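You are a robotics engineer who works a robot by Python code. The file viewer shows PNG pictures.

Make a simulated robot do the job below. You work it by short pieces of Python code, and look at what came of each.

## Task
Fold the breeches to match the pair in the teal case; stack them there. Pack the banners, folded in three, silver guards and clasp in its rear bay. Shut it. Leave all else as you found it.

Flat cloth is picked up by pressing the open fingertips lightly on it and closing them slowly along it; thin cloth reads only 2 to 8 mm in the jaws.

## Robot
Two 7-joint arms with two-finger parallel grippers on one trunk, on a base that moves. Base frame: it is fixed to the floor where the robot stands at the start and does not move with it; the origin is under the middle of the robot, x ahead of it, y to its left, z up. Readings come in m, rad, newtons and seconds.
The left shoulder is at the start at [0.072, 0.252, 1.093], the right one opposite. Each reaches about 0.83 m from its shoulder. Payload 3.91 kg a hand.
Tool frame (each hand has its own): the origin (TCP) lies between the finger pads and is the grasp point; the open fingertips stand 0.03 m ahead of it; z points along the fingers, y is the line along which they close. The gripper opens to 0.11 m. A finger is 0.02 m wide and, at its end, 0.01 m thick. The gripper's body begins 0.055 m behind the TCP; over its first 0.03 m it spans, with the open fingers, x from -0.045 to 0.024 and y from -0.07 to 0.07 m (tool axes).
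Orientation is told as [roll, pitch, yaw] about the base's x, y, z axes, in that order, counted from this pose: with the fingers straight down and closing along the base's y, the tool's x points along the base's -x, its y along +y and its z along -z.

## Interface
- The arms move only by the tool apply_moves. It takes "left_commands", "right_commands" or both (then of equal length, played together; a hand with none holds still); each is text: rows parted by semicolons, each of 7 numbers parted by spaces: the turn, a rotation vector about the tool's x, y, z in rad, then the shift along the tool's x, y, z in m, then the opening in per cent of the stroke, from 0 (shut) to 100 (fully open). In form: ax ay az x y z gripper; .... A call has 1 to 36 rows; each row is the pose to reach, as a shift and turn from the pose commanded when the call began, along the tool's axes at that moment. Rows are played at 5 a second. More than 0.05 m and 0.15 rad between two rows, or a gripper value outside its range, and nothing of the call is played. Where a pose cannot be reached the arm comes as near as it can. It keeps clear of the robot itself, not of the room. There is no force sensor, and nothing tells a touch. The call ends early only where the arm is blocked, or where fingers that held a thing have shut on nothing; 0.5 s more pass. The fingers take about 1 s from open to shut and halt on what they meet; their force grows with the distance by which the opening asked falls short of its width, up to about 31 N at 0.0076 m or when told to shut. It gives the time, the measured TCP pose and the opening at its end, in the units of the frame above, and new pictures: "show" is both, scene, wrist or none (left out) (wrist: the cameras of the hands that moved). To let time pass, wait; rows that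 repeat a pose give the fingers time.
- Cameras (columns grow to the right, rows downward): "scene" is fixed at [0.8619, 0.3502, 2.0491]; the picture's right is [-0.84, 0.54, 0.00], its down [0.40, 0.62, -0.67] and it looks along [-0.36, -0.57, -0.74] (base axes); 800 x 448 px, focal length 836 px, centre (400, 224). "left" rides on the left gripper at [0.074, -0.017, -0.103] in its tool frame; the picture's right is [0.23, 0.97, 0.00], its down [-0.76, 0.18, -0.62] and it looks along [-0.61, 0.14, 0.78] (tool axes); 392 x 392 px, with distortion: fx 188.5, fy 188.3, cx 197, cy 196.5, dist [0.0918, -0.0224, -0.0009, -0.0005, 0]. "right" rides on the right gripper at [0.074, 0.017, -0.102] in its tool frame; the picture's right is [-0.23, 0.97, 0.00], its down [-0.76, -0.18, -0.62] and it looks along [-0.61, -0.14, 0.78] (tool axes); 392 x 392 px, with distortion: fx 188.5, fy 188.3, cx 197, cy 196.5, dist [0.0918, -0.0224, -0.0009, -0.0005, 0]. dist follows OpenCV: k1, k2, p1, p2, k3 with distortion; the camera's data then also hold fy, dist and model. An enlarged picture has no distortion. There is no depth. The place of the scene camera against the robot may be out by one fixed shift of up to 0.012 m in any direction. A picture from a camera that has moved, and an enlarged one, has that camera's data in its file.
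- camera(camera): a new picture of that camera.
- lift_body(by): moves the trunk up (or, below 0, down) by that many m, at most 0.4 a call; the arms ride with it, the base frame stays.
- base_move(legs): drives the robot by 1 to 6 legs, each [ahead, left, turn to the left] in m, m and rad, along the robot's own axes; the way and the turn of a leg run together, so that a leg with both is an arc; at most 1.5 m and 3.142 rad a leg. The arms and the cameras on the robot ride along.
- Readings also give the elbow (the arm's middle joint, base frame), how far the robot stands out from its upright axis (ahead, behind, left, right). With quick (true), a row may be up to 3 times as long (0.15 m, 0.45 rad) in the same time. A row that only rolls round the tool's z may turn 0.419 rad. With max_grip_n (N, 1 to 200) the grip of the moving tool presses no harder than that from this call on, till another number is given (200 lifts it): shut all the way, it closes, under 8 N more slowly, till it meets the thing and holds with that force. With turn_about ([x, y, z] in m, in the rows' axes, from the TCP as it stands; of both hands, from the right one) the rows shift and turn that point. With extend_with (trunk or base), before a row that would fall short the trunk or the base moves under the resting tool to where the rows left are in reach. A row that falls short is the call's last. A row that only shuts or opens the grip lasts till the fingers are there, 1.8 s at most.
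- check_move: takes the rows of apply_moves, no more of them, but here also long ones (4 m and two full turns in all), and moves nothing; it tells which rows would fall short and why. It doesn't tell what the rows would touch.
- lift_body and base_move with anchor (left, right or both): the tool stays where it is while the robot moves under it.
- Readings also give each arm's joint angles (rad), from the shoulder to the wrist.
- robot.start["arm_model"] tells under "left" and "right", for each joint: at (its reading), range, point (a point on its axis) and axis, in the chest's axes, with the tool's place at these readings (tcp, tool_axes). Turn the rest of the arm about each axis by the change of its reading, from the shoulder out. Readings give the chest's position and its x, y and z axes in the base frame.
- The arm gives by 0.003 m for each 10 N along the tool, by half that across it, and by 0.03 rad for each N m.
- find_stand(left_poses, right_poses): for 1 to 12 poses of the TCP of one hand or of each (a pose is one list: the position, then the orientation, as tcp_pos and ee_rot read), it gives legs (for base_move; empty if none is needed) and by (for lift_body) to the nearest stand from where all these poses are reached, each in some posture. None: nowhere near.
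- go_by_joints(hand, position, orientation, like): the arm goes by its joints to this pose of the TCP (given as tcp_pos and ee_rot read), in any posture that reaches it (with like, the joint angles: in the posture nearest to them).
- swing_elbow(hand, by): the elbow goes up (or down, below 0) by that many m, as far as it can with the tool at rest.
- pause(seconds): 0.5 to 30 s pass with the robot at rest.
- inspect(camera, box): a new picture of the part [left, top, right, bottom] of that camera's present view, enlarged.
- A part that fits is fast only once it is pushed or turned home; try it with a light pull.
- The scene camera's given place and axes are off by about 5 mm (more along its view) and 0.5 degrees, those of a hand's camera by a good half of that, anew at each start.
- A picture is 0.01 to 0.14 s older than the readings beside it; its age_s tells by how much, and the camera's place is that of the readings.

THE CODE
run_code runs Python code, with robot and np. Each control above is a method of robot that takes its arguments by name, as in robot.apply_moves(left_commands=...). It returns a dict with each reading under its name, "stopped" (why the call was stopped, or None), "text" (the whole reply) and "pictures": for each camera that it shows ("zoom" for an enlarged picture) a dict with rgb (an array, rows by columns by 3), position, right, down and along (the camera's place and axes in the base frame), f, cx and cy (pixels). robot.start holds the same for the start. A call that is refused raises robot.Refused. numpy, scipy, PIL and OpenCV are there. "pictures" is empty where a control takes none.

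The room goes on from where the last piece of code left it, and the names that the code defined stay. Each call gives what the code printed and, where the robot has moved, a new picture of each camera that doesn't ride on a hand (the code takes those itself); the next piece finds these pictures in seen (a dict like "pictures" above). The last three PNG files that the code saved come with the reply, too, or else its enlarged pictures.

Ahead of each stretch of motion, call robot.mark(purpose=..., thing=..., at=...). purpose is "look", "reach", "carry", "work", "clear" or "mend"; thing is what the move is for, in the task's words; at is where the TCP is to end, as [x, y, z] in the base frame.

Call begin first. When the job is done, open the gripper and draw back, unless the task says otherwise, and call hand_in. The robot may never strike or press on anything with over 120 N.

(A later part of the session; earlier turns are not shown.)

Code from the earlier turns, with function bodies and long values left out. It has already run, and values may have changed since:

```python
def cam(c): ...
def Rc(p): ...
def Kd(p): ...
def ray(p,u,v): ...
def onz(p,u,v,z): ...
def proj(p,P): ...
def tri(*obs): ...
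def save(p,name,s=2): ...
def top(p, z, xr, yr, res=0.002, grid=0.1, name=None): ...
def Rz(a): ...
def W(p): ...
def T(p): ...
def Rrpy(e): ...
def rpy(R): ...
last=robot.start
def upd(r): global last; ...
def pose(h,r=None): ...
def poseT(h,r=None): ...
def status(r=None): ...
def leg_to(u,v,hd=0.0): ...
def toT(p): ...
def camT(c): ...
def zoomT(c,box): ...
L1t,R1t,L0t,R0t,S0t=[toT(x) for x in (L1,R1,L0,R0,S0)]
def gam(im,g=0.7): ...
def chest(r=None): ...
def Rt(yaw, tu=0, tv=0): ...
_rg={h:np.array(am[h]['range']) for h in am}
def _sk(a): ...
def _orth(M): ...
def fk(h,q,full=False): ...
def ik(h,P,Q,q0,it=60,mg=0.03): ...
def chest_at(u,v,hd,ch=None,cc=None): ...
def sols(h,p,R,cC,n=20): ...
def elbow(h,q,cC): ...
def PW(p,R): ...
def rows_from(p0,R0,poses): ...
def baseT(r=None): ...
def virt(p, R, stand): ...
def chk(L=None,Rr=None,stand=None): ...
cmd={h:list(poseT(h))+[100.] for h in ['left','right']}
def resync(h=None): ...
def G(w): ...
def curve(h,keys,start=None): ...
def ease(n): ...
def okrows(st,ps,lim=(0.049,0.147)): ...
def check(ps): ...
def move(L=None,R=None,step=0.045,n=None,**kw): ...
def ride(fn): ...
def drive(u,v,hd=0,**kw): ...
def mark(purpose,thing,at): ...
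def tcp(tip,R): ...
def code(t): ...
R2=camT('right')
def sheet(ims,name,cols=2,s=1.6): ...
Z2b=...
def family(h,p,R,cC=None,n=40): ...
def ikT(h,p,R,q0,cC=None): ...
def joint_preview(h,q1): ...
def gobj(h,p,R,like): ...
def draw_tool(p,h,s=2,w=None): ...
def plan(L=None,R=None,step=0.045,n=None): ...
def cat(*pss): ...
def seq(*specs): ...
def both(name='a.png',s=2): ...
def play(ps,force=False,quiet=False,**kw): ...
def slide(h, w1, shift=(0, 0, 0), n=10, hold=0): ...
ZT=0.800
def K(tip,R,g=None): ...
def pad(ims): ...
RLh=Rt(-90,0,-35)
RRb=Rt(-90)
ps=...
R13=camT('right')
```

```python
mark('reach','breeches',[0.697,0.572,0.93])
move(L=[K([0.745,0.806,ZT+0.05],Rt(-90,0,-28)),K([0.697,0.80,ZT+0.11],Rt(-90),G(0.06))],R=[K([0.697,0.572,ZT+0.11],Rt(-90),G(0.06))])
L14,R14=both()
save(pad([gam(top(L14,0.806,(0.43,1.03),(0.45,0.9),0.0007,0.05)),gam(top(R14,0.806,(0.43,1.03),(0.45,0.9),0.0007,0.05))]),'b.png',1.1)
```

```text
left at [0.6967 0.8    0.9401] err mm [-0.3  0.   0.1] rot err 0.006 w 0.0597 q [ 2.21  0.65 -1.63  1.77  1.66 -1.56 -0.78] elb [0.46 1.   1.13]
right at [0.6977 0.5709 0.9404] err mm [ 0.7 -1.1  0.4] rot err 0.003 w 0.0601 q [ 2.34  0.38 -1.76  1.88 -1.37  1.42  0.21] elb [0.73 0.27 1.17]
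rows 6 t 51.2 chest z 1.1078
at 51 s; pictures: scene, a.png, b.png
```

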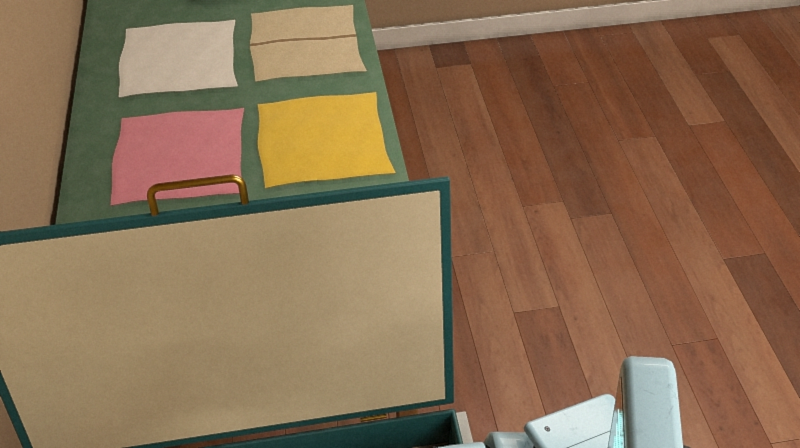

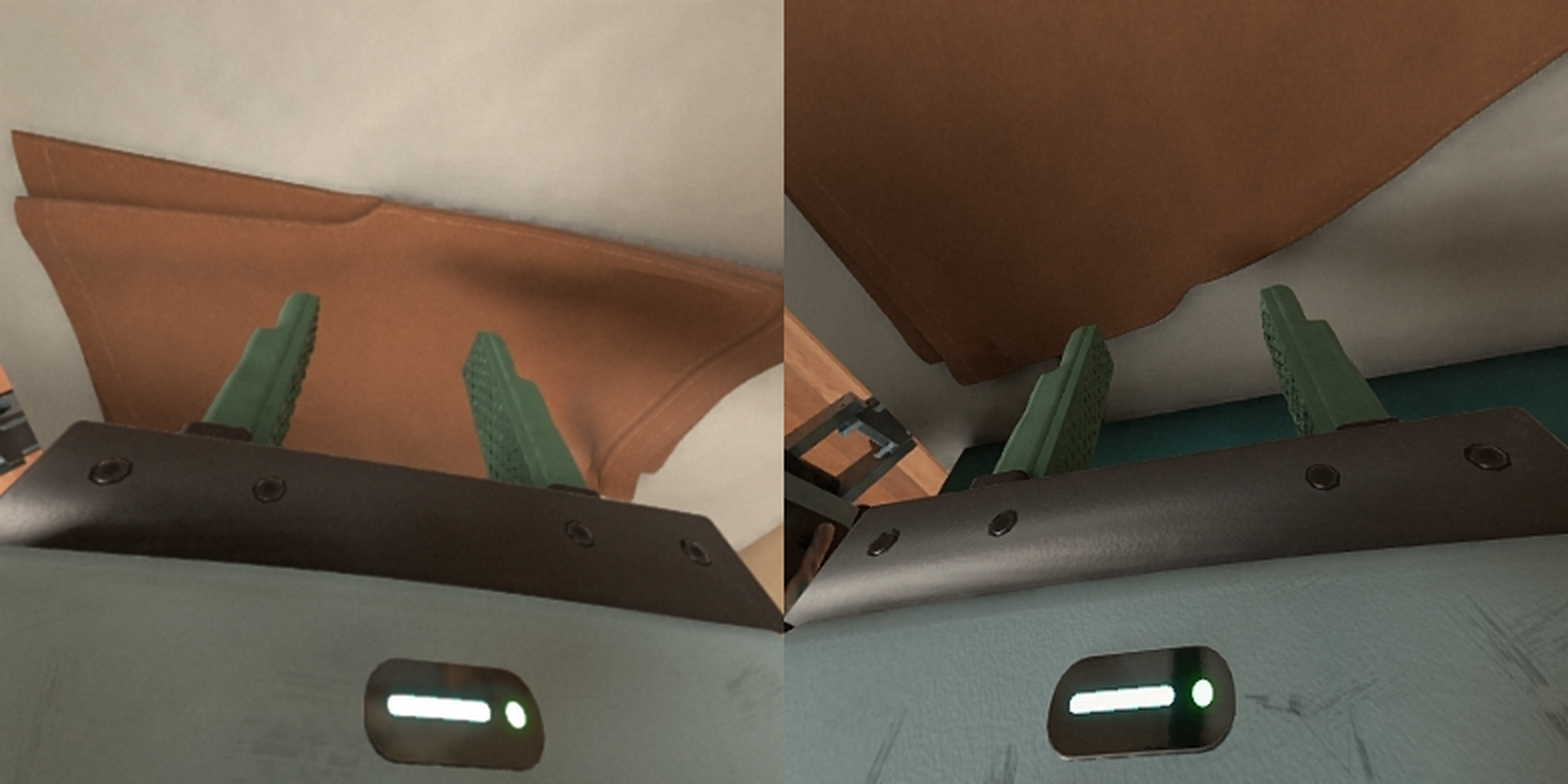

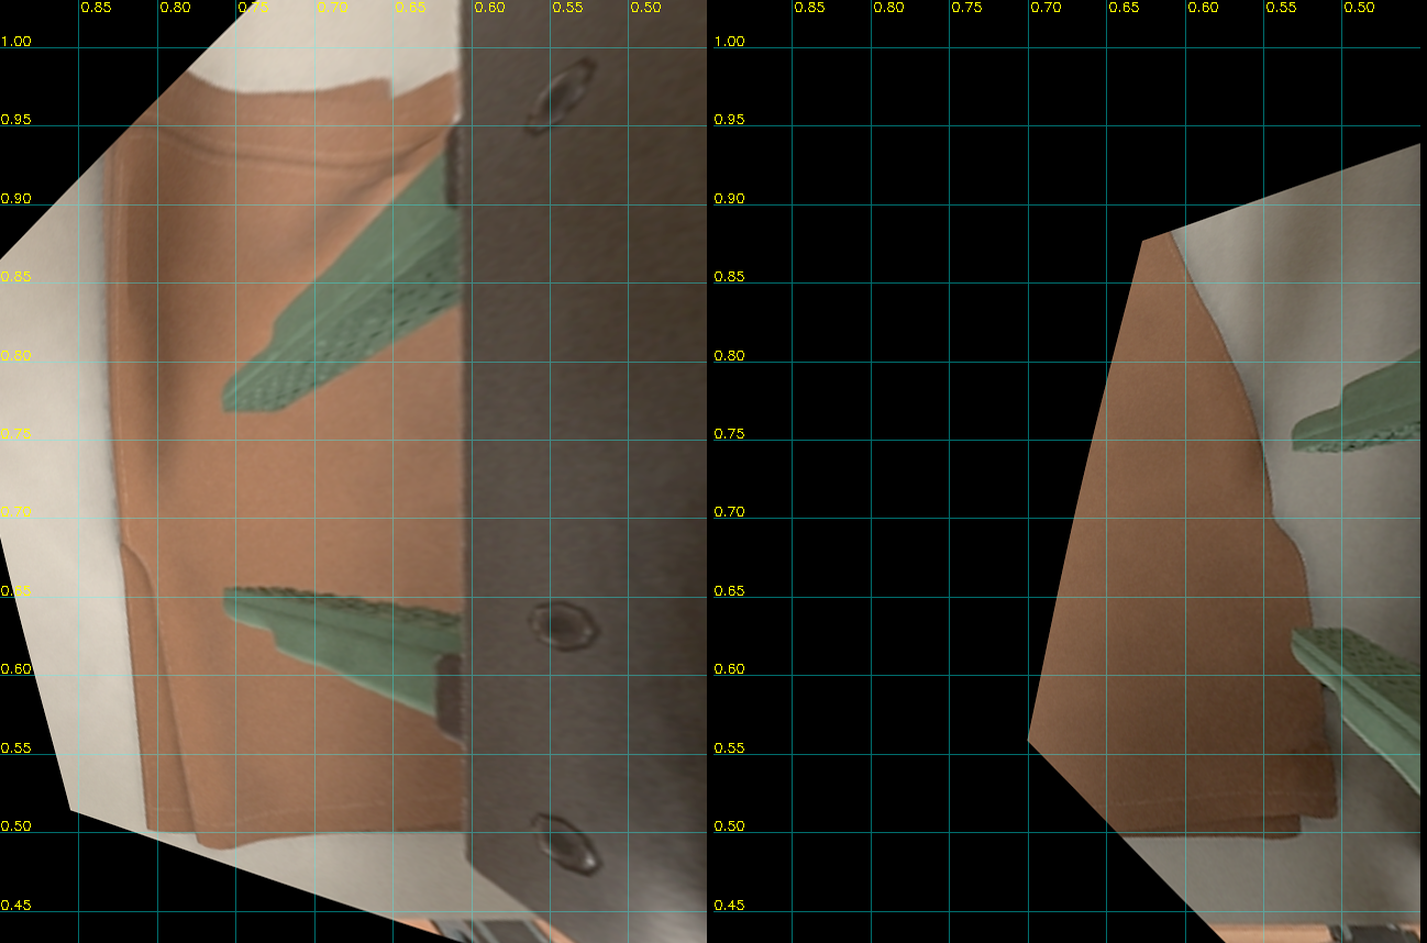

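```python
mark('reach','breeches',[0.697,0.574,0.83])
play(seq(dict(L=[K([0.697,0.792,ZT+0.025],Rt(-90))],R=[K([0.697,0.574,ZT+0.025],Rt(-90))],step=0.035),
         dict(L=[K([0.697,0.792,ZT+0.0005],Rt(-90))],R=[K([0.697,0.574,ZT+0.0005],Rt(-90))],step=0.012)))
L15,R15=both('b.png')
mark('work','breeches',[0.697,0.574,0.83])
play({'left':slide('left',0,(0,0,0),12,2),'right':slide('right',0,(0,0,0),12,2)})
L16,R16=both()
```

```text
left at [0.6966 0.7912 0.8321] err mm [-0.4 -0.8  1.6] rot err 0.004 w 0.0597 q [ 2.04  0.62 -1.73  1.75  1.49 -1.39 -0.75] elb [0.47 0.99 1.08]
right at [0.697  0.5736 0.8342] err mm [-0.  -0.4  3.7] rot err 0.003 w 0.0601 q [ 2.16  0.34 -1.88  1.85 -1.58  1.28  0.24] elb [0.74 0.28 1.11]
rows 7 t 53.0 chest z 1.1088
left at [0.6965 0.791  0.8328] err mm [-0.5 -1.   2.3] rot err 0.009 w 0.0105 q [ 2.04  0.62 -1.73  1.75  1.49 -1.39 -0.75] elb [0.47 0.99 1.08]
right at [0.6962 0.5744 0.8342] err mm [-0.8  0.4  3.7] rot err 0.007 w 0.0082 q [ 2.16  0.34 -1.88  1.85 -1.59  1.28  0.25] elb [0.74 0.28 1.11]
rows 14 t 57.0 chest z 1.1087
at 57 s; pictures: scene, b.png, a.png
```

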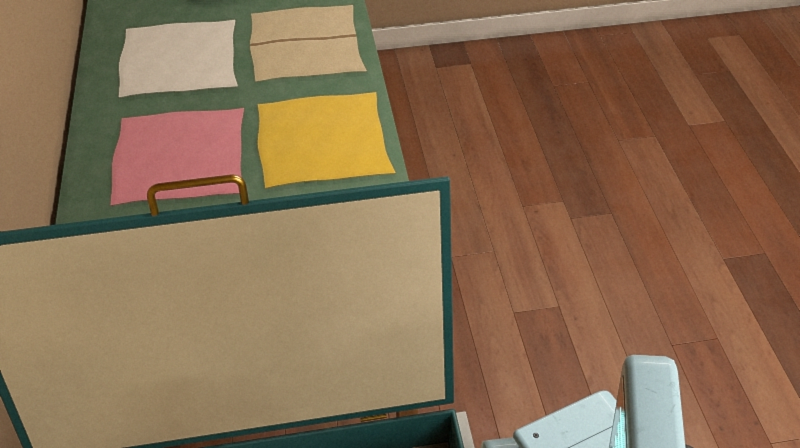

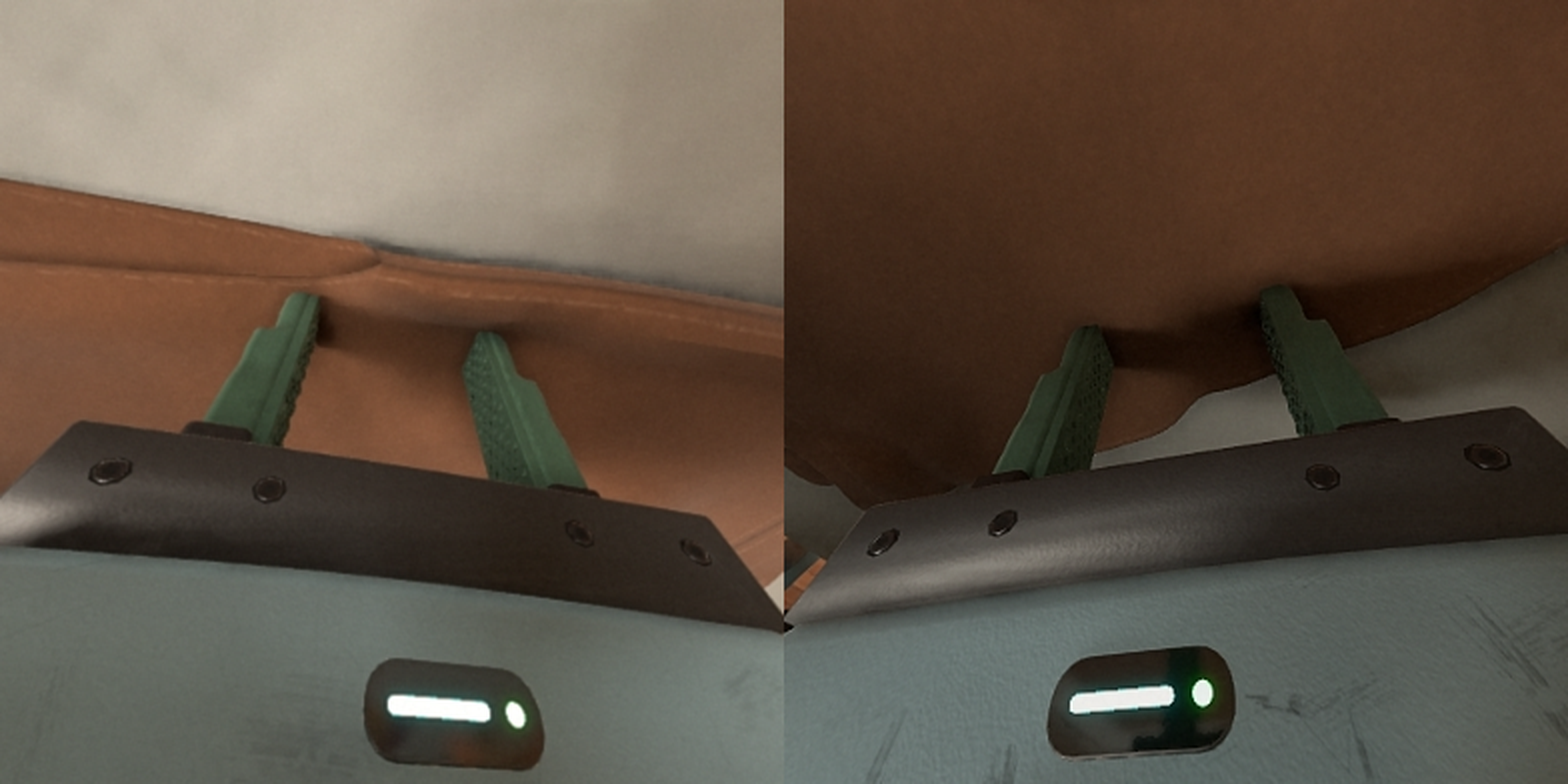

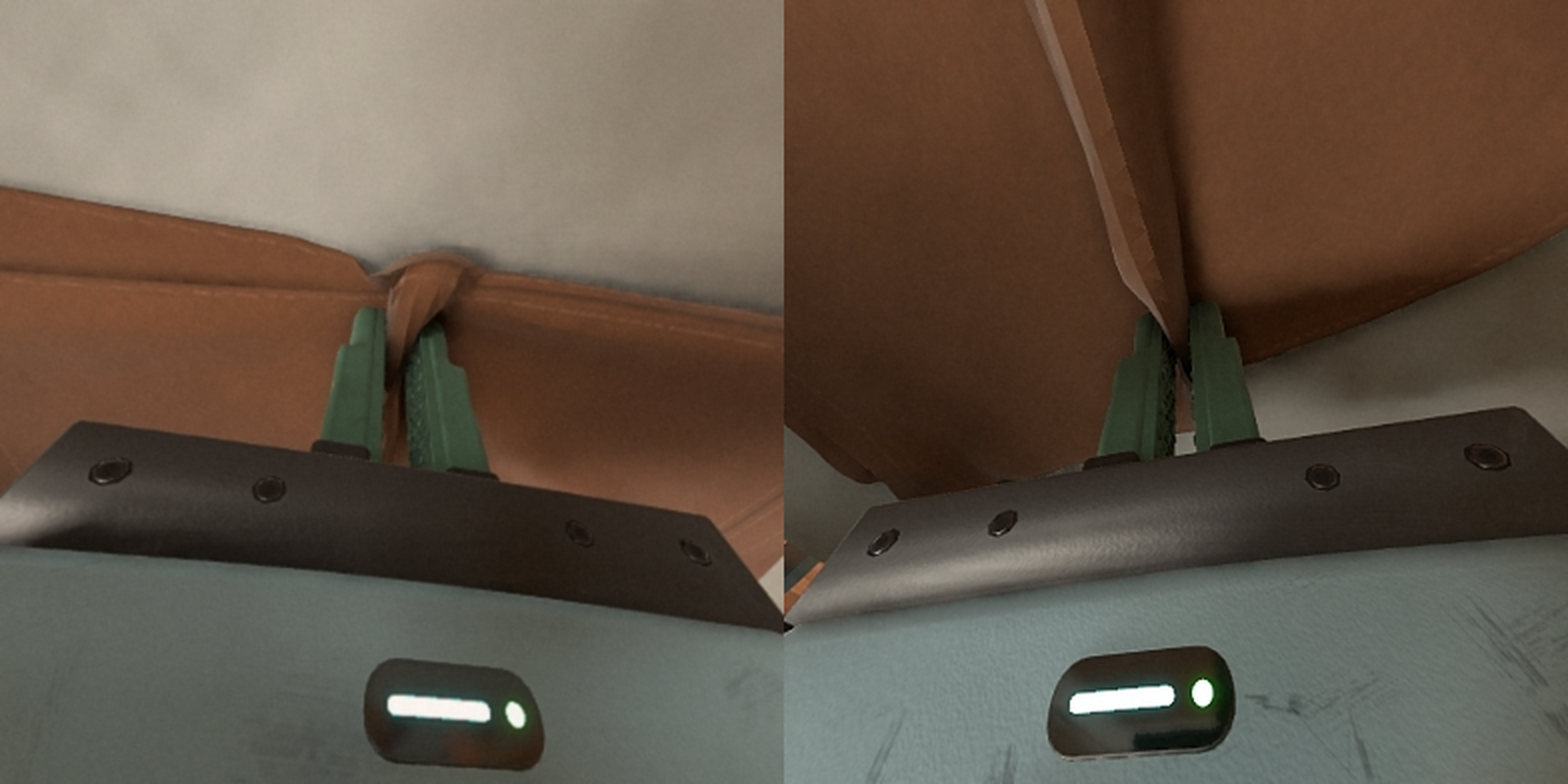

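```python
zc=Z2b[3]
def zp(x,y,ox=627,oy=627,s=1.6): return ((x-ox)/s,(y-oy)/s)
for z in [0.803,0.808]:
    print('floor z',z,'rear right',onz(zc,*zp(833,1040),z),'rear left',onz(zc,*zp(1130,1023),z),'divider base R',onz(zc,*zp(667,837),z),'div base L',onz(zc,*zp(1035,810),z))
def onplane(p,u,v,ax,val):
    r=ray(p,u,v);o=p['position'];return o+r*(val-o[ax])/r[ax]
ub=onz(zc,*zp(667,837),0.805)[0]
print('divider top',onplane(zc,*zp(850,855),0,ub+0.006))
ur=onz(zc,*zp(833,1040),0.805)[0]
print('rear rim',onplane(zc,*zp(780,1113),0,ur+0.01))
print('FL top',tri((L1t,108/2,140/2),(R1t,462/2,287/2),(R2,(872-784)/2,69/2)))
print('FR top',tri((S0t,910/2,821/2),(R1t,196/2,343/2),(L0t,246/2,213/2)))
for z in [0.81,0.82]:
    print('tmpl z',z,'waist R',onz(zc,*zp(804,784),z),'hem up',onz(zc,*zp(636,712),z-0.008),'waistL',onz(R1t,454/2,417/2,z),'foldL',onz(R1t,430/2,300/2,z),'fold',onz(R2,(830-784)/2,128/2,z))
print('waistR tri',tri((zc,*zp(804,784)),(R1t,364/2,430/2),(L0t,276/2,397/2),(L1t,21/2,320/2)))
# lid
print('hinge front',tri((S0t,906/2,804/2),(L0t,236/2,212/2),(R1t,190/2,346/2)))
for px in [(898,356),(880,381),(0,466),(308,430),(490,407),(300,375),(478,355)]:
    print(px,onplane(S0t,px[0]/2,px[1]/2,1,-0.087))
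print(onplane(S0t,898/2,356/2,0,0.467))
save(gam(top(R2,0.815,(0.43,1.15),(0.0,0.5),0.0007,0.05)),'a.png',1)
save(gam(top(R1t,0.815,(0.43,0.9),(0.0,0.5),0.0007,0.05)),'b.png',1)
```

```text
floor z 0.803 rear right [1.0977 0.027  0.803 ] rear left [1.0987 0.3617 0.803 ] divider base R [0.8293 0.0244 0.803 ] div base L [0.8308 0.3631 0.803 ]
floor z 0.808 rear right [1.0926 0.0329 0.808 ] rear left [1.0936 0.3648 0.808 ] divider base R [0.8265 0.0303 0.808 ] div base L [0.828  0.3662 0.808 ]
divider top [0.8342 0.2194 0.8481]
rear rim [1.1056 0.0205 0.8936]
FL top (array([0.4702, 0.4341, 0.9082]), [0.0024, 0.0024, 0.0043])
FR top (array([0.4686, 0.0334, 0.9057]), [0.0046, 0.005, 0.001])
tmpl z 0.81 waist R [0.7852 0.1839 0.81  ] hem up [0.7147 0.0792 0.802 ] waistL [0.7942 0.3866 0.81  ] foldL [0.5264 0.386  0.81  ] fold [0.5115 0.2972 0.81  ]
tmpl z 0.82 waist R [0.7802 0.1932 0.82  ] hem up [0.711  0.0901 0.812 ] waistL [0.7849 0.3868 0.82  ] foldL [0.5217 0.3862 0.82  ] fold [0.5113 0.3045 0.82  ]
waistR tri (array([0.7811, 0.1924, 0.8182]), [0.0007, 0.0037, 0.0017, 0.0017])
hinge front (array([0.4701, 0.0247, 0.9125]), [0.0067, 0.0024, 0.0069])
(898, 356) [ 0.4694 -0.087   1.2948]
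(880, 381) [ 0.4804 -0.087   1.2738]
(0, 466) [ 1.0259 -0.087   1.2906]
(308, 430) [ 0.8422 -0.087   1.2905]
(490, 407) [ 0.73   -0.087   1.2919]
(300, 375) [ 0.8368 -0.087   1.3379]
(478, 355) [ 0.731  -0.087   1.3377]
[ 0.467  -0.0966  1.2852]
at 57 s; pictures: a.png, b.png
```

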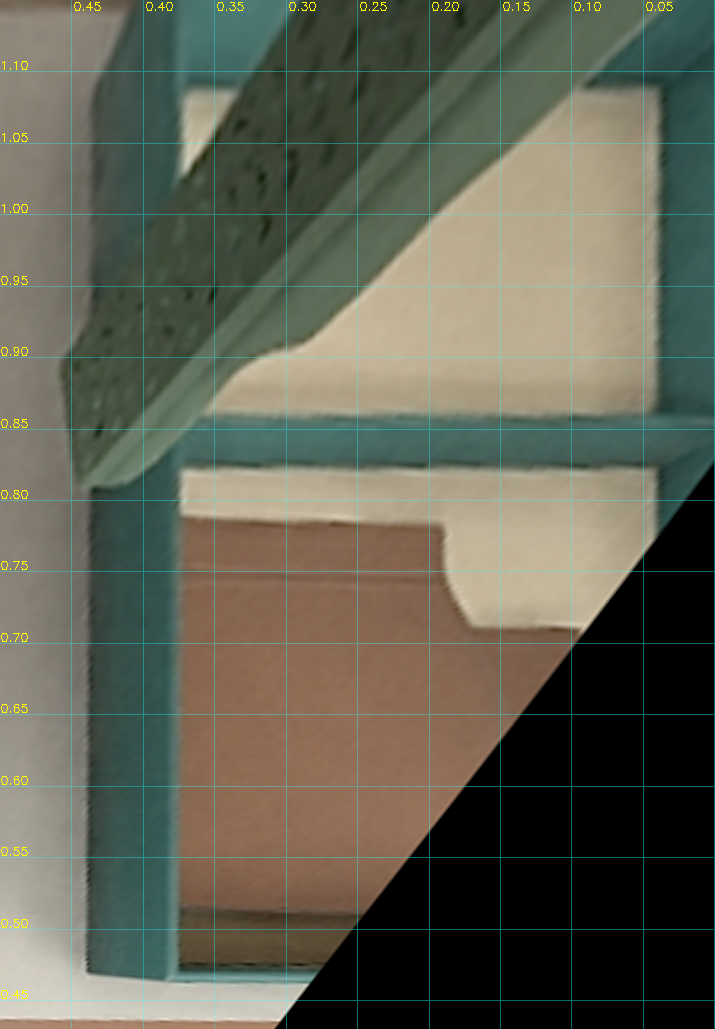

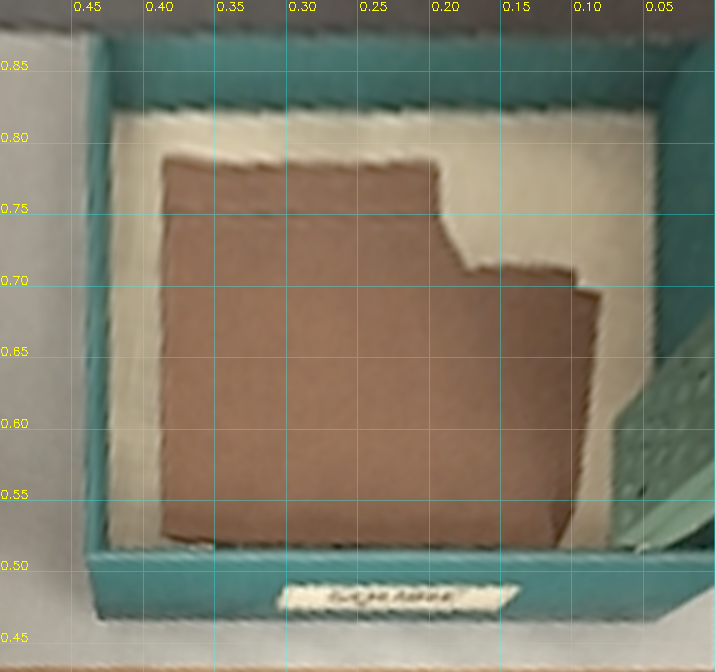

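```python
def boxd(P,c,hs,Rb=np.eye(3)):
    q=np.abs((P-c)@Rb)-hs;return np.linalg.norm(np.maximum(q,0),axis=-1)+np.minimum(q.max(-1),0)
def mkbox(lo,hi): lo=np.array(lo,float);hi=np.array(hi,float);return ((lo+hi)/2,(hi-lo)/2,np.eye(3))
_d=np.array([0,-0.115,0.38]);_d/=np.linalg.norm(_d);_n=np.cross([1,0,0],_d)
OBS={'table':mkbox([0.436,-0.01,0.74],[1.15,1.67,0.798]),'front':mkbox([0.467,0.03,0.8],[0.476,0.434,0.906]),'leftw':mkbox([0.467,0.425,0.8],[1.105,0.434,0.906]),
 'rightw':mkbox([0.467,0.03,0.8],[1.105,0.04,0.906]),'rear':mkbox([1.095,0.03,0.8],[1.105,0.434,0.906]),'div':mkbox([0.825,0.03,0.8],[0.834,0.434,0.852]),
 'lid':(np.array([0.786,-0.036,1.10]),np.array([0.319,0.2,0.012]),np.stack([[1,0,0],_d,_n],1)),'handle':mkbox([0.725,-0.115,1.28],[0.845,-0.08,1.34]),'wall':mkbox([1.155,-2,0],[1.3,3,3])}
def spheres(h,q,cC,w):
    c,C=cC;P,Q,pts,_=fk(h,q,True);P=c+C@P;Q=C@Q;S,E,Wr=[c+C@pts[i] for i in (1,3,5)];out={}
    t=np.linspace(0,1,9)[:,None]
    out['upper']=(S+(E-S)*t,0.06);out['fore']=(E+(Wr-E)*t,0.06)
    out['wrist']=(P+np.array([[0,0,z] for z in (-0.11,-0.15,-0.19)])@Q.T,0.048)
    out['body']=(P+np.array([[x,y,z] for x in (-0.04,0.02) for y in np.linspace(-0.065,0.065,6) for z in (-0.06,-0.085,-0.11)])@Q.T,0.005)
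    out['cam']=(P+np.array([[0.074,0.017*(1 if h=='right' else -1),-0.11]])@Q.T,0.028)
    out['fing']=(P+np.array([[x,s*(w/2+y),z] for x in (-0.008,0.008) for s in (-1,1) for y,z in ((0.008,0.028),(0.011,0),(0.016,-0.025),(0.018,-0.05))])@Q.T,0.002)
    return out,E
def sim(ps,cC=None,q0=None,skip=(('fing','table'),),verbose=True):
    cC=cC or chest();res={}
    for h in ps:
        q=np.array((q0 or {}).get(h,last[h+'_joint angles']));best={};we=0;Es=[];qs=[]
        for i,(p,R,g) in enumerate(ps[h]):
            q,e=ikT(h,p,R,q,cC);we=max(we,e);sp,E=spheres(h,q,cC,g*0.0011);Es.append(E);qs.append(q)
            for k,(Pn,r) in sp.items():
                for o,b in OBS.items():
                    if (k,o) in skip: continue
                    d=boxd(Pn,*b).min()-r
                    if d<best.get((k,o),(9,))[0]: best[(k,o)]=(round(float(d),3),i)
        res[h]=q;qs=np.array(qs)
        if verbose: print(' ',h,'ikerr %.3f'%we,'close:',[(k+'-'+o,v) for (k,o),v in sorted(best.items(),key=lambda x:x[1])[:3]],'elb end',Es[-1].round(2),'q end',q.round(2),'lim',np.minimum(qs-_rg[h][:,0],_rg[h][:,1]-qs).min(0).round(2))
    return res
def from_state(state,fn):
    keep={h:list(cmd[h]) for h in cmd}
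    for h in state: cmd[h]=list(state[h])
    try: return fn()
    finally:
        for h in cmd: cmd[h]=keep[h]
def carried(state,s0,s1):
    Z=Rz(np.radians(s1[2]-s0[2]));return {h:(np.array([s1[0],s1[1],0])+Z@(np.array(p)-np.array([s0[0],s0[1],0])),Z@R,g) for h,(p,R,g) in state.items()}
Rl=Rt(-90,22,0)
liftps=plan(L=[K([0.70,0.792,0.95],Rt(-90,5,0)),K([0.72,0.78,1.21],Rl)],R=[K([0.70,0.574,0.95],Rt(-90,5,0)),K([0.72,0.562,1.21],Rl)])
print(check(liftps)['text']);qq=sim(liftps)
def laykeys(v): return [K([0.775,v+0.01,1.20],Rl),K([0.805,v,1.10],Rl),K([0.70,v,1.0],Rl),K([0.59,v,0.90],Rl),K([0.535,v,0.858],Rl)]
for st in [(0.15,0.47,-12),(0.15,0.52,-18),(0.13,0.47,-15),(0.16,0.56,-25),(0.12,0.42,-10)]:
    s=carried({h:liftps[h][-1] for h in liftps},baseT(),st)
    ps=from_state(s,lambda:plan(L=laykeys(0.353),R=laykeys(0.135)))
    print(st,s['left'][0],s['right'][0],chk(L=[liftps['left'][-1]],Rr=[liftps['right'][-1]])['text'][:10]);sim(ps,chest_at(*st),qq)
    sub=lambda h:[virt(*liftps[h][-1][:2],baseT())+(0,)]+[virt(p,R,st)+(g,) for p,R,g in ps[h]]
    print('  ',chk(L=sub('left'),Rr=sub('right'))['text'])
```

```text
every row is in reach
  left ikerr 0.000 close: [('body-table', (0.109, 0)), ('wrist-table', (0.116, 0)), ('cam-table', (0.136, 0))] elb end [0.44 0.96 1.26] q end [ 2.65  0.55 -1.37  1.53  1.79 -1.77 -0.83] lim [0.32 0.96 0.85 0.7  1.07 0.24 2.17]
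  right ikerr 0.000 close: [('body-leftw', (0.095, 0)), ('wrist-leftw', (0.103, 0)), ('body-table', (0.109, 0))] elb end [0.66 0.27 1.32] q end [ 2.84  0.3  -1.52  1.58 -1.23  1.84  0.03] lim [0.13 0.7  0.7  0.61 1.3  0.16 2.74]
(0.15, 0.47, -12) [0.6894 0.5077 1.2378] [0.5794 0.3195 1.2378] every row 
  left ikerr 0.000 close: [('body-front', (0.016, 20)), ('fing-front', (0.021, 20)), ('wrist-front', (0.034, 20))] elb end [0.59 0.62 1.15] q end [ 2.28  0.04 -1.81  2.01  1.32 -1.51  0.64] lim [0.29 0.32 0.76 0.5  1.09 0.23 2.2 ]
  right ikerr 0.000 close: [('fore-lid', (-0.005, 13)), ('upper-lid', (0.014, 11)), ('body-front', (0.016, 20))] elb end [ 0.27 -0.11  1.1 ] q end [ 2.2   1.14 -1.8   2.38 -1.99  1.26 -0.47] lim [0.14 0.7  0.77 0.14 0.88 0.16 1.73]
   every row is in reach
(0.15, 0.52, -18) [0.6903 0.5011 1.2378] [0.5613 0.3254 1.2378] every row 
  left ikerr 0.000 close: [('body-front', (0.016, 20)), ('fing-front', (0.021, 20)), ('wrist-front', (0.034, 20))] elb end [0.6  0.61 1.14] q end [ 2.27  0.01 -1.8   1.92  1.35 -1.53  0.67] lim [0.29 0.31 0.76 0.57 1.09 0.22 2.2 ]
  right ikerr 0.002 close: [('body-front', (0.016, 20)), ('fing-front', (0.021, 20)), ('fore-lid', (0.031, 14))] elb end [ 0.22 -0.07  1.1 ] q end [ 2.18  1.1  -1.77  2.23 -1.92  1.19 -0.68] lim [0.14 0.39 0.8  0.15 0.94 0.16 1.34]
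   right hand would fall short: row 9, 10 (row 9: the arm is stretched; short by 0.003 m and 0.017 rad; another posture of the arm reaches the last pose; with extend_with the robot looks for a place from which the rows are in reach)
(0.13, 0.47, -15) [0.6706 0.4794 1.2378] [0.5509 0.2972 1.2378] every row 
  left ikerr 0.000 close: [('body-front', (0.016, 20)), ('fing-front', (0.021, 20)), ('wrist-front', (0.034, 20))] elb end [0.59 0.62 1.14] q end [ 2.26  0.12 -1.8   2.02  1.3  -1.53  0.62] lim [0.3  0.37 0.76 0.49 1.09 0.23 2.19]
  right ikerr 0.002 close: [('fore-lid', (0.01, 15)), ('body-front', (0.016, 20)), ('fing-front', (0.021, 20))] elb end [ 0.26 -0.1   1.11] q end [ 2.2   1.01 -1.8   2.26 -1.96  1.23 -0.5 ] lim [0.14 0.36 0.77 0.15 0.91 0.16 1.42]
   every row is in reach
(0.16, 0.56, -25) [0.694  0.4754 1.2378] [0.5445 0.3168 1.2378] every row 
  left ikerr 0.000 close: [('body-front', (0.016, 21)), ('fing-front', (0.021, 21)), ('wrist-front', (0.034, 21))] elb end [0.62 0.6  1.14] q end [ 2.26  0.02 -1.8   1.89  1.37 -1.56  0.74] lim [0.29 0.41 0.76 0.62 1.08 0.18 2.2 ]
  right ikerr 0.034 close: [('body-front', (0.016, 21)), ('fing-front', (0.021, 21)), ('wrist-front', (0.034, 21))] elb end [ 0.19 -0.02  1.12] q end [ 2.26  0.99 -1.87  2.09 -1.83  1.09 -0.84] lim [0.14 0.24 0.69 0.03 1.03 0.17 1.17]
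   right hand would fall short: row 8, 9, 10, 11, 12, 13 (row 8: the arm is stretched; short by 0.008 m and 0.035 rad; another posture of the arm reaches the last pose; with extend_with the robot looks for a place from which the rows are in reach)
(0.12, 0.42, -10) [0.6577 0.4765 1.2378] [0.5544 0.2846 1.2378] every row 
  left ikerr 0.000 close: [('body-front', (0.016, 19)), ('fing-front', (0.021, 19)), ('wrist-front', (0.034, 19))] elb end [0.57 0.63 1.14] q end [ 2.25  0.19 -1.8   2.09  1.27 -1.51  0.54] lim [0.3  0.35 0.76 0.42 1.09 0.23 2.19]
  right ikerr 0.000 close: [('fore-lid', (-0.019, 13)), ('upper-lid', (0.001, 11)), ('body-front', (0.016, 19))] elb end [ 0.31 -0.13  1.11] q end [ 2.22  0.98 -1.82  2.33 -2.    1.28 -0.31] lim [0.14 0.56 0.75 0.18 0.87 0.16 1.71]
   every row is in reach
at 57 s; pictures: scene
```

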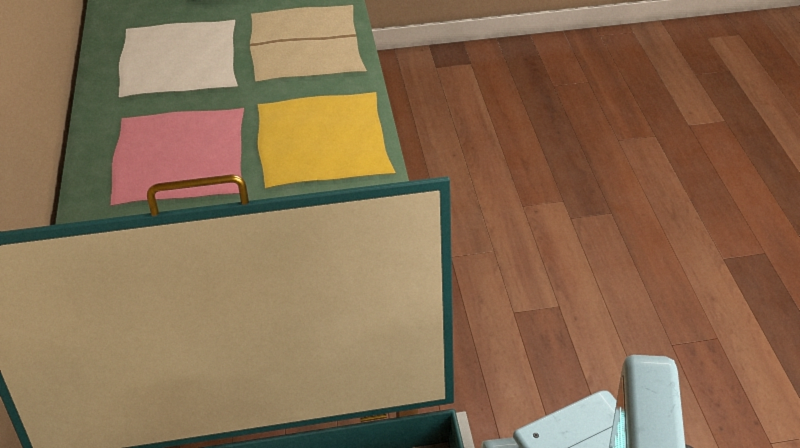

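```python
def laykeys(v,tv): return [K([0.775,v+0.01,1.20],Rt(-90,32,tv)),K([0.805,v,1.10],Rt(-90,32,tv)),K([0.70,v,1.0],Rt(-90,30,tv)),K([0.59,v,0.90],Rt(-90,25,tv)),K([0.535,v,0.86],Rt(-90,21,tv))]
for st in [(0.15,0.52,-18),(0.16,0.55,-20),(0.16,0.56,-17),(0.15,0.54,-14)]:
    s=carried({h:liftps[h][-1] for h in liftps},baseT(),st)
    ps=from_state(s,lambda:plan(L=laykeys(0.353,0),R=laykeys(0.135,-14)))
    print(st);sim(ps,chest_at(*st),qq,skip=(('fing','table'),('fing','front'),('wrist','front')))
    sub=lambda h:[liftps[h][-1]]+[virt(p,R,st)+(g,) for p,R,g in ps[h]]
    print('  ',chk(L=sub('left'),Rr=sub('right'))['text'])
mark('carry','breeches',[0.70,0.574,0.93])
move(L=[K([0.698,0.792,0.90],Rt(-90,3,0))],R=[K([0.698,0.576,0.90],Rt(-90,3,0))],step=0.025)
L17,R17=both()
```

```text
(0.15, 0.52, -18)
  left ikerr 0.000 close: [('body-front', (0.019, 20)), ('cam-front', (0.051, 20)), ('cam-leftw', (0.051, 20))] elb end [0.6  0.61 1.14] q end [ 2.25  0.02 -1.78  1.92  1.35 -1.55  0.66] lim [0.29 0.42 0.79 0.59 1.09 0.24 2.21]
  right ikerr 0.000 close: [('body-front', (0.012, 20)), ('cam-front', (0.047, 20)), ('fore-lid', (0.054, 14))] elb end [ 0.27 -0.05  1.13] q end [ 2.31  0.94 -1.93  2.27 -2.05  1.37 -0.48] lim [0.14 0.68 0.64 0.25 0.81 0.16 1.76]
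   every row is in reach
(0.16, 0.55, -20)
  left ikerr 0.000 close: [('body-front', (0.019, 20)), ('cam-front', (0.051, 20)), ('cam-leftw', (0.051, 20))] elb end [0.61 0.61 1.14] q end [ 2.25 -0.03 -1.78  1.85  1.37 -1.55  0.67] lim [0.28 0.37 0.79 0.66 1.09 0.24 2.21]
  right ikerr 0.000 close: [('body-front', (0.012, 20)), ('cam-front', (0.047, 20)), ('fore-lid', (0.069, 15))] elb end [ 0.25 -0.03  1.12] q end [ 2.3   0.99 -1.92  2.24 -2.05  1.34 -0.58] lim [0.14 0.69 0.65 0.27 0.81 0.16 1.7 ]
   every row is in reach
(0.16, 0.56, -17)
  left ikerr 0.000 close: [('body-front', (0.019, 21)), ('cam-front', (0.051, 21)), ('cam-leftw', (0.051, 21))] elb end [0.59 0.62 1.14] q end [ 2.26 -0.12 -1.78  1.76  1.38 -1.53  0.62] lim [0.28 0.24 0.78 0.65 1.09 0.24 2.21]
  right ikerr 0.000 close: [('body-front', (0.012, 21)), ('cam-front', (0.047, 21)), ('fore-lid', (0.068, 16))] elb end [ 0.24 -0.02  1.12] q end [ 2.3   1.1  -1.92  2.28 -2.06  1.35 -0.61] lim [0.13 0.72 0.65 0.24 0.8  0.16 1.72]
   every row is in reach
(0.15, 0.54, -14)
  left ikerr 0.000 close: [('body-front', (0.019, 21)), ('cam-front', (0.051, 21)), ('cam-leftw', (0.051, 21))] elb end [0.58 0.63 1.14] q end [ 2.26 -0.11 -1.78  1.78  1.37 -1.51  0.58] lim [0.29 0.2  0.78 0.59 1.09 0.24 2.21]
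  right ikerr 0.000 close: [('body-front', (0.012, 21)), ('cam-front', (0.047, 21)), ('fore-lid', (0.055, 15))] elb end [ 0.26 -0.04  1.12] q end [ 2.3   1.11 -1.93  2.31 -2.07  1.39 -0.54] lim [0.13 0.73 0.64 0.2  0.79 0.16 1.78]
   left hand would fall short: row 8, 9, 10 (row 8: the arm would meet the robot's body; short by 0.003 m and 0.017 rad; the last pose is in reach with the trunk moved by 0.1 m; with extend_with the robot looks for a place from which the rows are in reach)
left at [0.6958 0.7914 0.93  ] err mm [-0.6 -0.6  0. ] rot err 0.006 w 0.0078 q [ 2.2   0.66 -1.65  1.82  1.62 -1.51 -0.74] elb [0.46 1.   1.13]
right at [0.6963 0.5753 0.93  ] err mm [-0.2 -0.7  0. ] rot err 0.003 w 0.0078 q [ 2.33  0.36 -1.76  1.9  -1.45  1.41  0.26] elb [0.73 0.27 1.17]
rows 5 t 58.7 chest z 1.1088
at 59 s; pictures: scene, a.png
```

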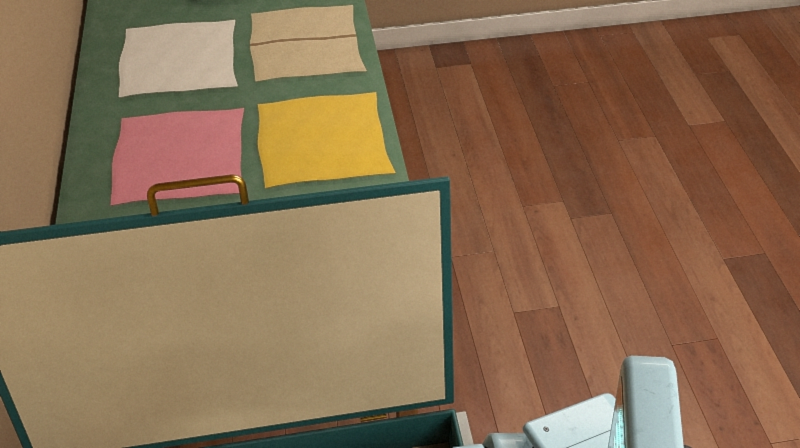

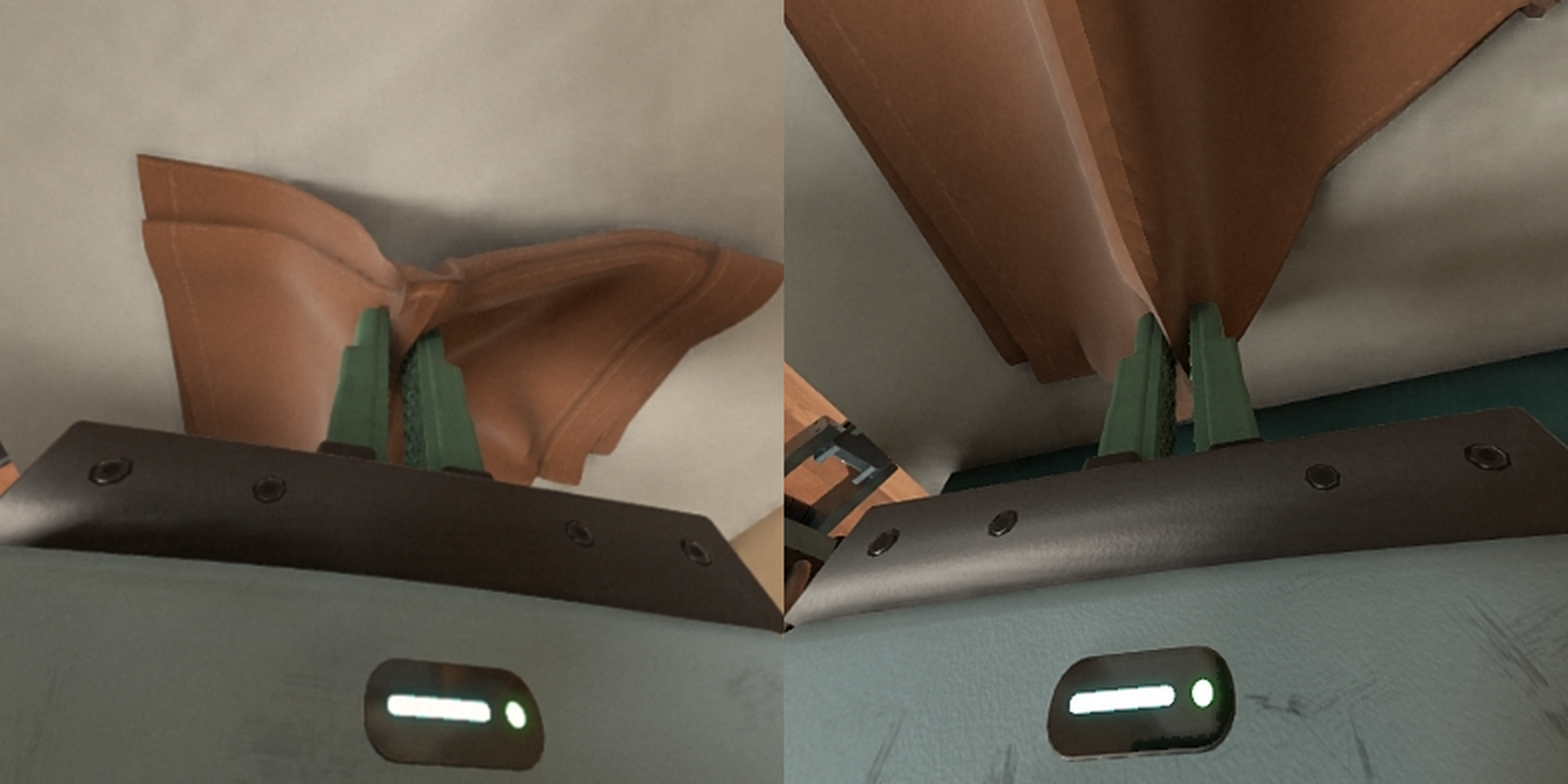

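```python
mark('carry','breeches',[0.71,0.564,1.24])
move(L=[K([0.705,0.79,1.03],Rt(-90,10,0)),K([0.72,0.78,1.215],Rl)],R=[K([0.705,0.574,1.03],Rt(-90,10,0)),K([0.72,0.564,1.215],Rl)],step=0.04)
L18,R18=both('b.png')
mark('carry','breeches',[0.56,0.36,1.24])
drive(0.16,0.55,-20)
L19,R19=both()
```

```text
left at [0.7084 0.779  1.2431] err mm [-0.3 -1.   0.3] rot err 0.006 w 0.0078 q [ 2.66  0.55 -1.38  1.52  1.8  -1.78 -0.84] elb [0.44 0.96 1.27]
right at [0.7091 0.5641 1.2427] err mm [ 0.4  0.1 -0.1] rot err 0.005 w 0.007 q [ 2.84  0.29 -1.52  1.56 -1.23  1.85  0.02] elb [0.65 0.27 1.32]
rows 9 t 61.3 chest z 1.1094
left T [0.6983 0.5175 1.2424] rpy [  22.1    0.  -127.4] w 0.0074 q [ 2.66  0.55 -1.38  1.53  1.8  -1.77 -0.83] elb [0.593 0.824 1.265]
right T [0.5674 0.3465 1.2425] rpy [  21.9   -0.1 -127.6] w 0.0066 q [ 2.84  0.29 -1.52  1.56 -1.23  1.85  0.03] elb [0.345 0.147 1.324]
t 64.0 base T [0.1614 0.5539] hd -19.4 chest [0.2099 0.534  1.1094] trunk [-0.364, 0.151] out [0.56, 0.3, 0.47, 0.38]
at 64 s; pictures: scene, b.png, a.png
```

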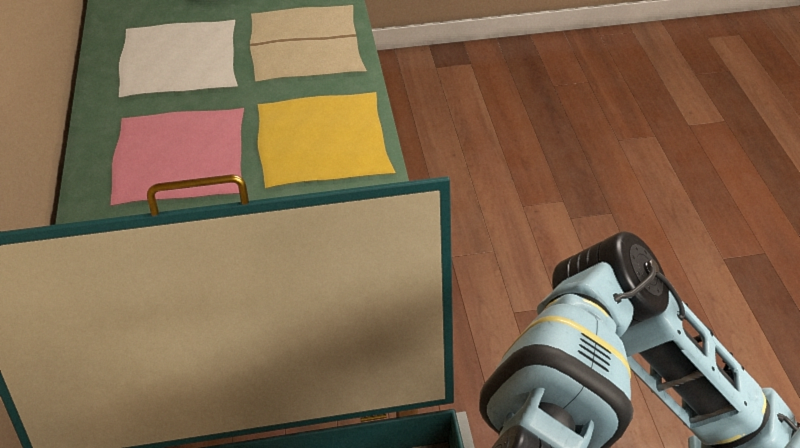

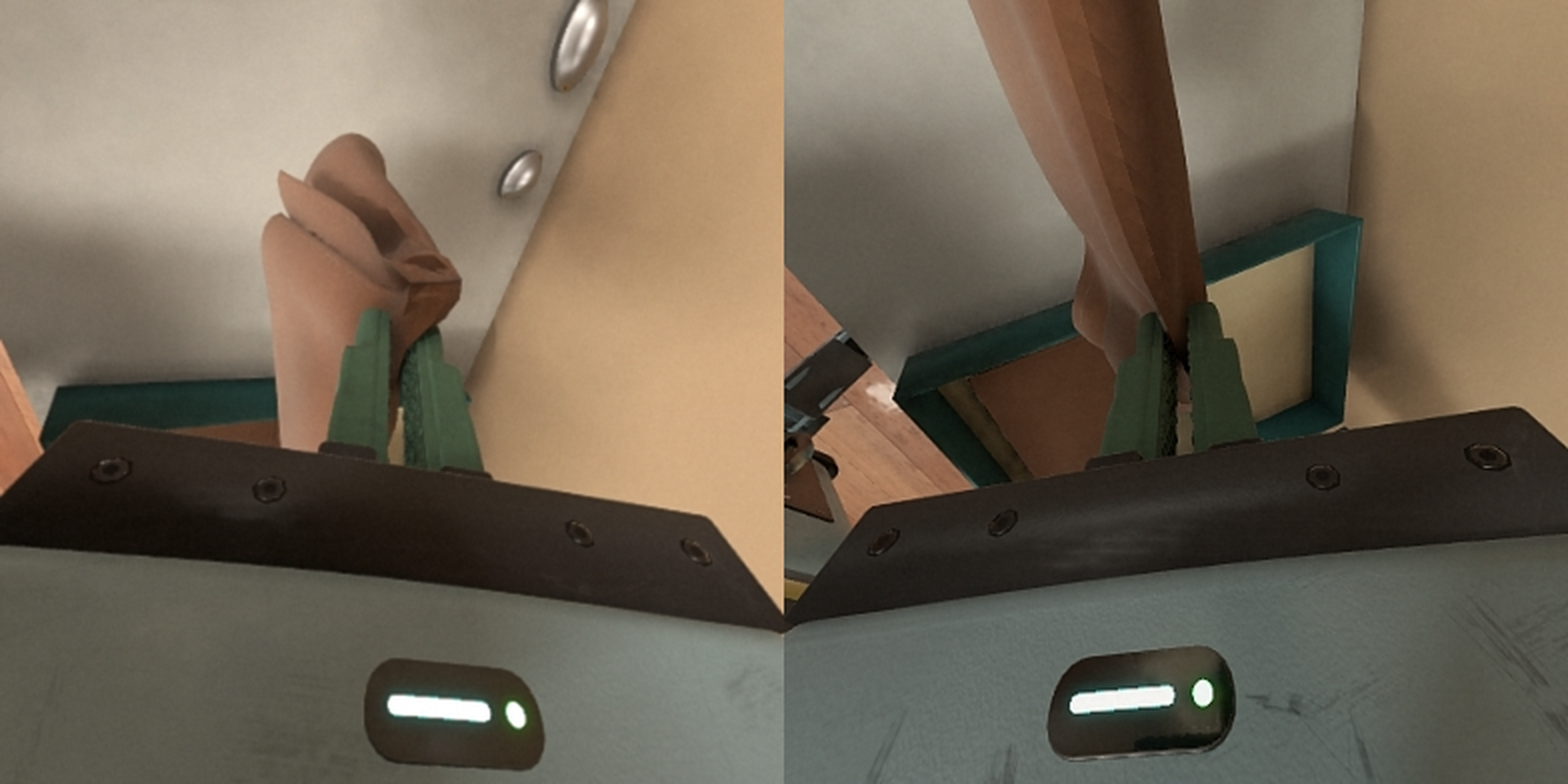

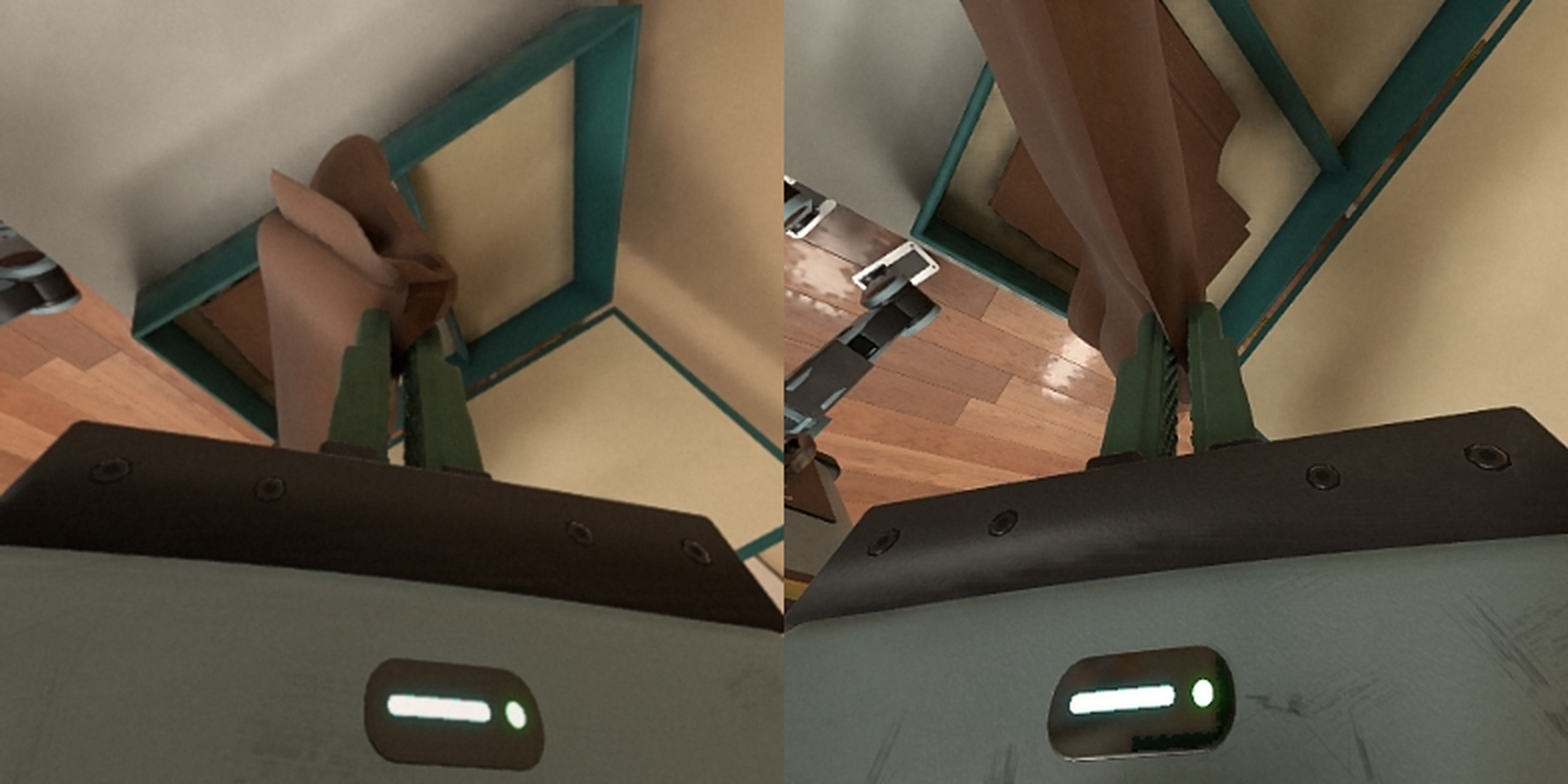

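```python
ps=plan(L=[K([0.755,0.39,1.215],Rt(-100,30,0)),K([0.785,0.353,1.18],Rt(-90,32,0)),K([0.797,0.353,1.115],Rt(-90,32,0))],
        R=[K([0.715,0.178,1.215],Rt(-100,30,-10)),K([0.785,0.137,1.18],Rt(-90,32,-14)),K([0.797,0.137,1.115],Rt(-90,32,-14))],step=0.035)
tips=lambda h:np.array([p+0.03*R[:,2] for p,R,g in ps[h]])
print(np.linalg.norm(tips('left')-tips('right'),axis=1).round(3));print((tips('left')-tips('right'))[:,2].round(3));sim(ps);print(check(ps)['text'])
```

```text
[0.216 0.217 0.217 0.218 0.218 0.218 0.217 0.214 0.212 0.216 0.216 0.216 0.216]
[-0.    -0.001 -0.001 -0.001 -0.    -0.    -0.    -0.002 -0.007 -0.009 -0.008 -0.003  0.   ]
  left ikerr 0.000 close: [('fing-leftw', (0.214, 12)), ('body-leftw', (0.251, 12)), ('fing-div', (0.261, 12))] elb end [0.59 0.64 1.24] q end [ 2.54  0.01 -1.67  1.    1.45 -1.59 -0.28] lim [0.27 0.35 0.9  0.8  1.08 0.24 2.21]
  right ikerr 0.000 close: [('upper-lid', (0.113, 12)), ('fore-lid', (0.113, 12)), ('body-lid', (0.146, 12))] elb end [0.39 0.11 1.22] q end [ 2.48  0.37 -1.65  1.06 -1.71  1.36 -1.2 ] lim [0.14 0.72 0.91 0.92 1.15 0.17 1.72]
every row is in reach
at 67 s; pictures: scene
```

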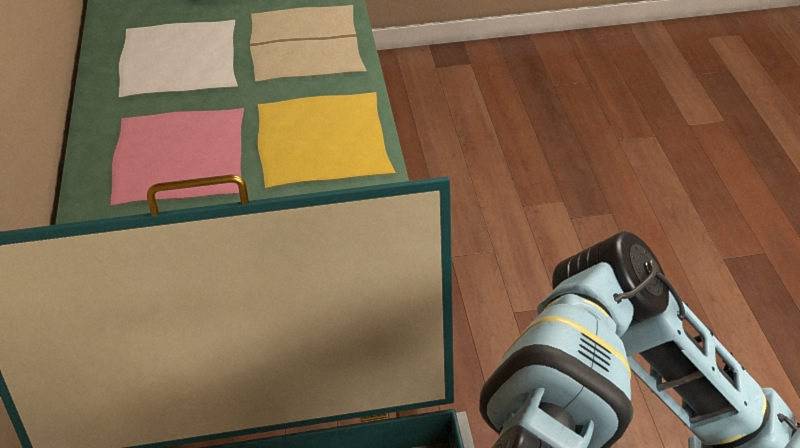

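```python
mark('carry','breeches',[0.78,0.144,1.14])
play(ps)
L20,R20=both()
```

```text
left at [0.78   0.3528 1.1393] err mm [-1.1 -0.2 -1.1] rot err 0.004 w 0.007 q [ 2.53  0.01 -1.67  1.    1.45 -1.59 -0.28] elb [0.58 0.64 1.24]
right at [0.7815 0.1445 1.1392] err mm [ 0.2  0.6 -0.4] rot err 0.005 w 0.0066 q [ 2.48  0.36 -1.66  1.06 -1.7   1.36 -1.2 ] elb [0.39 0.11 1.22]
rows 13 t 70.4 chest z 1.1098
at 71 s; pictures: scene, a.png
```

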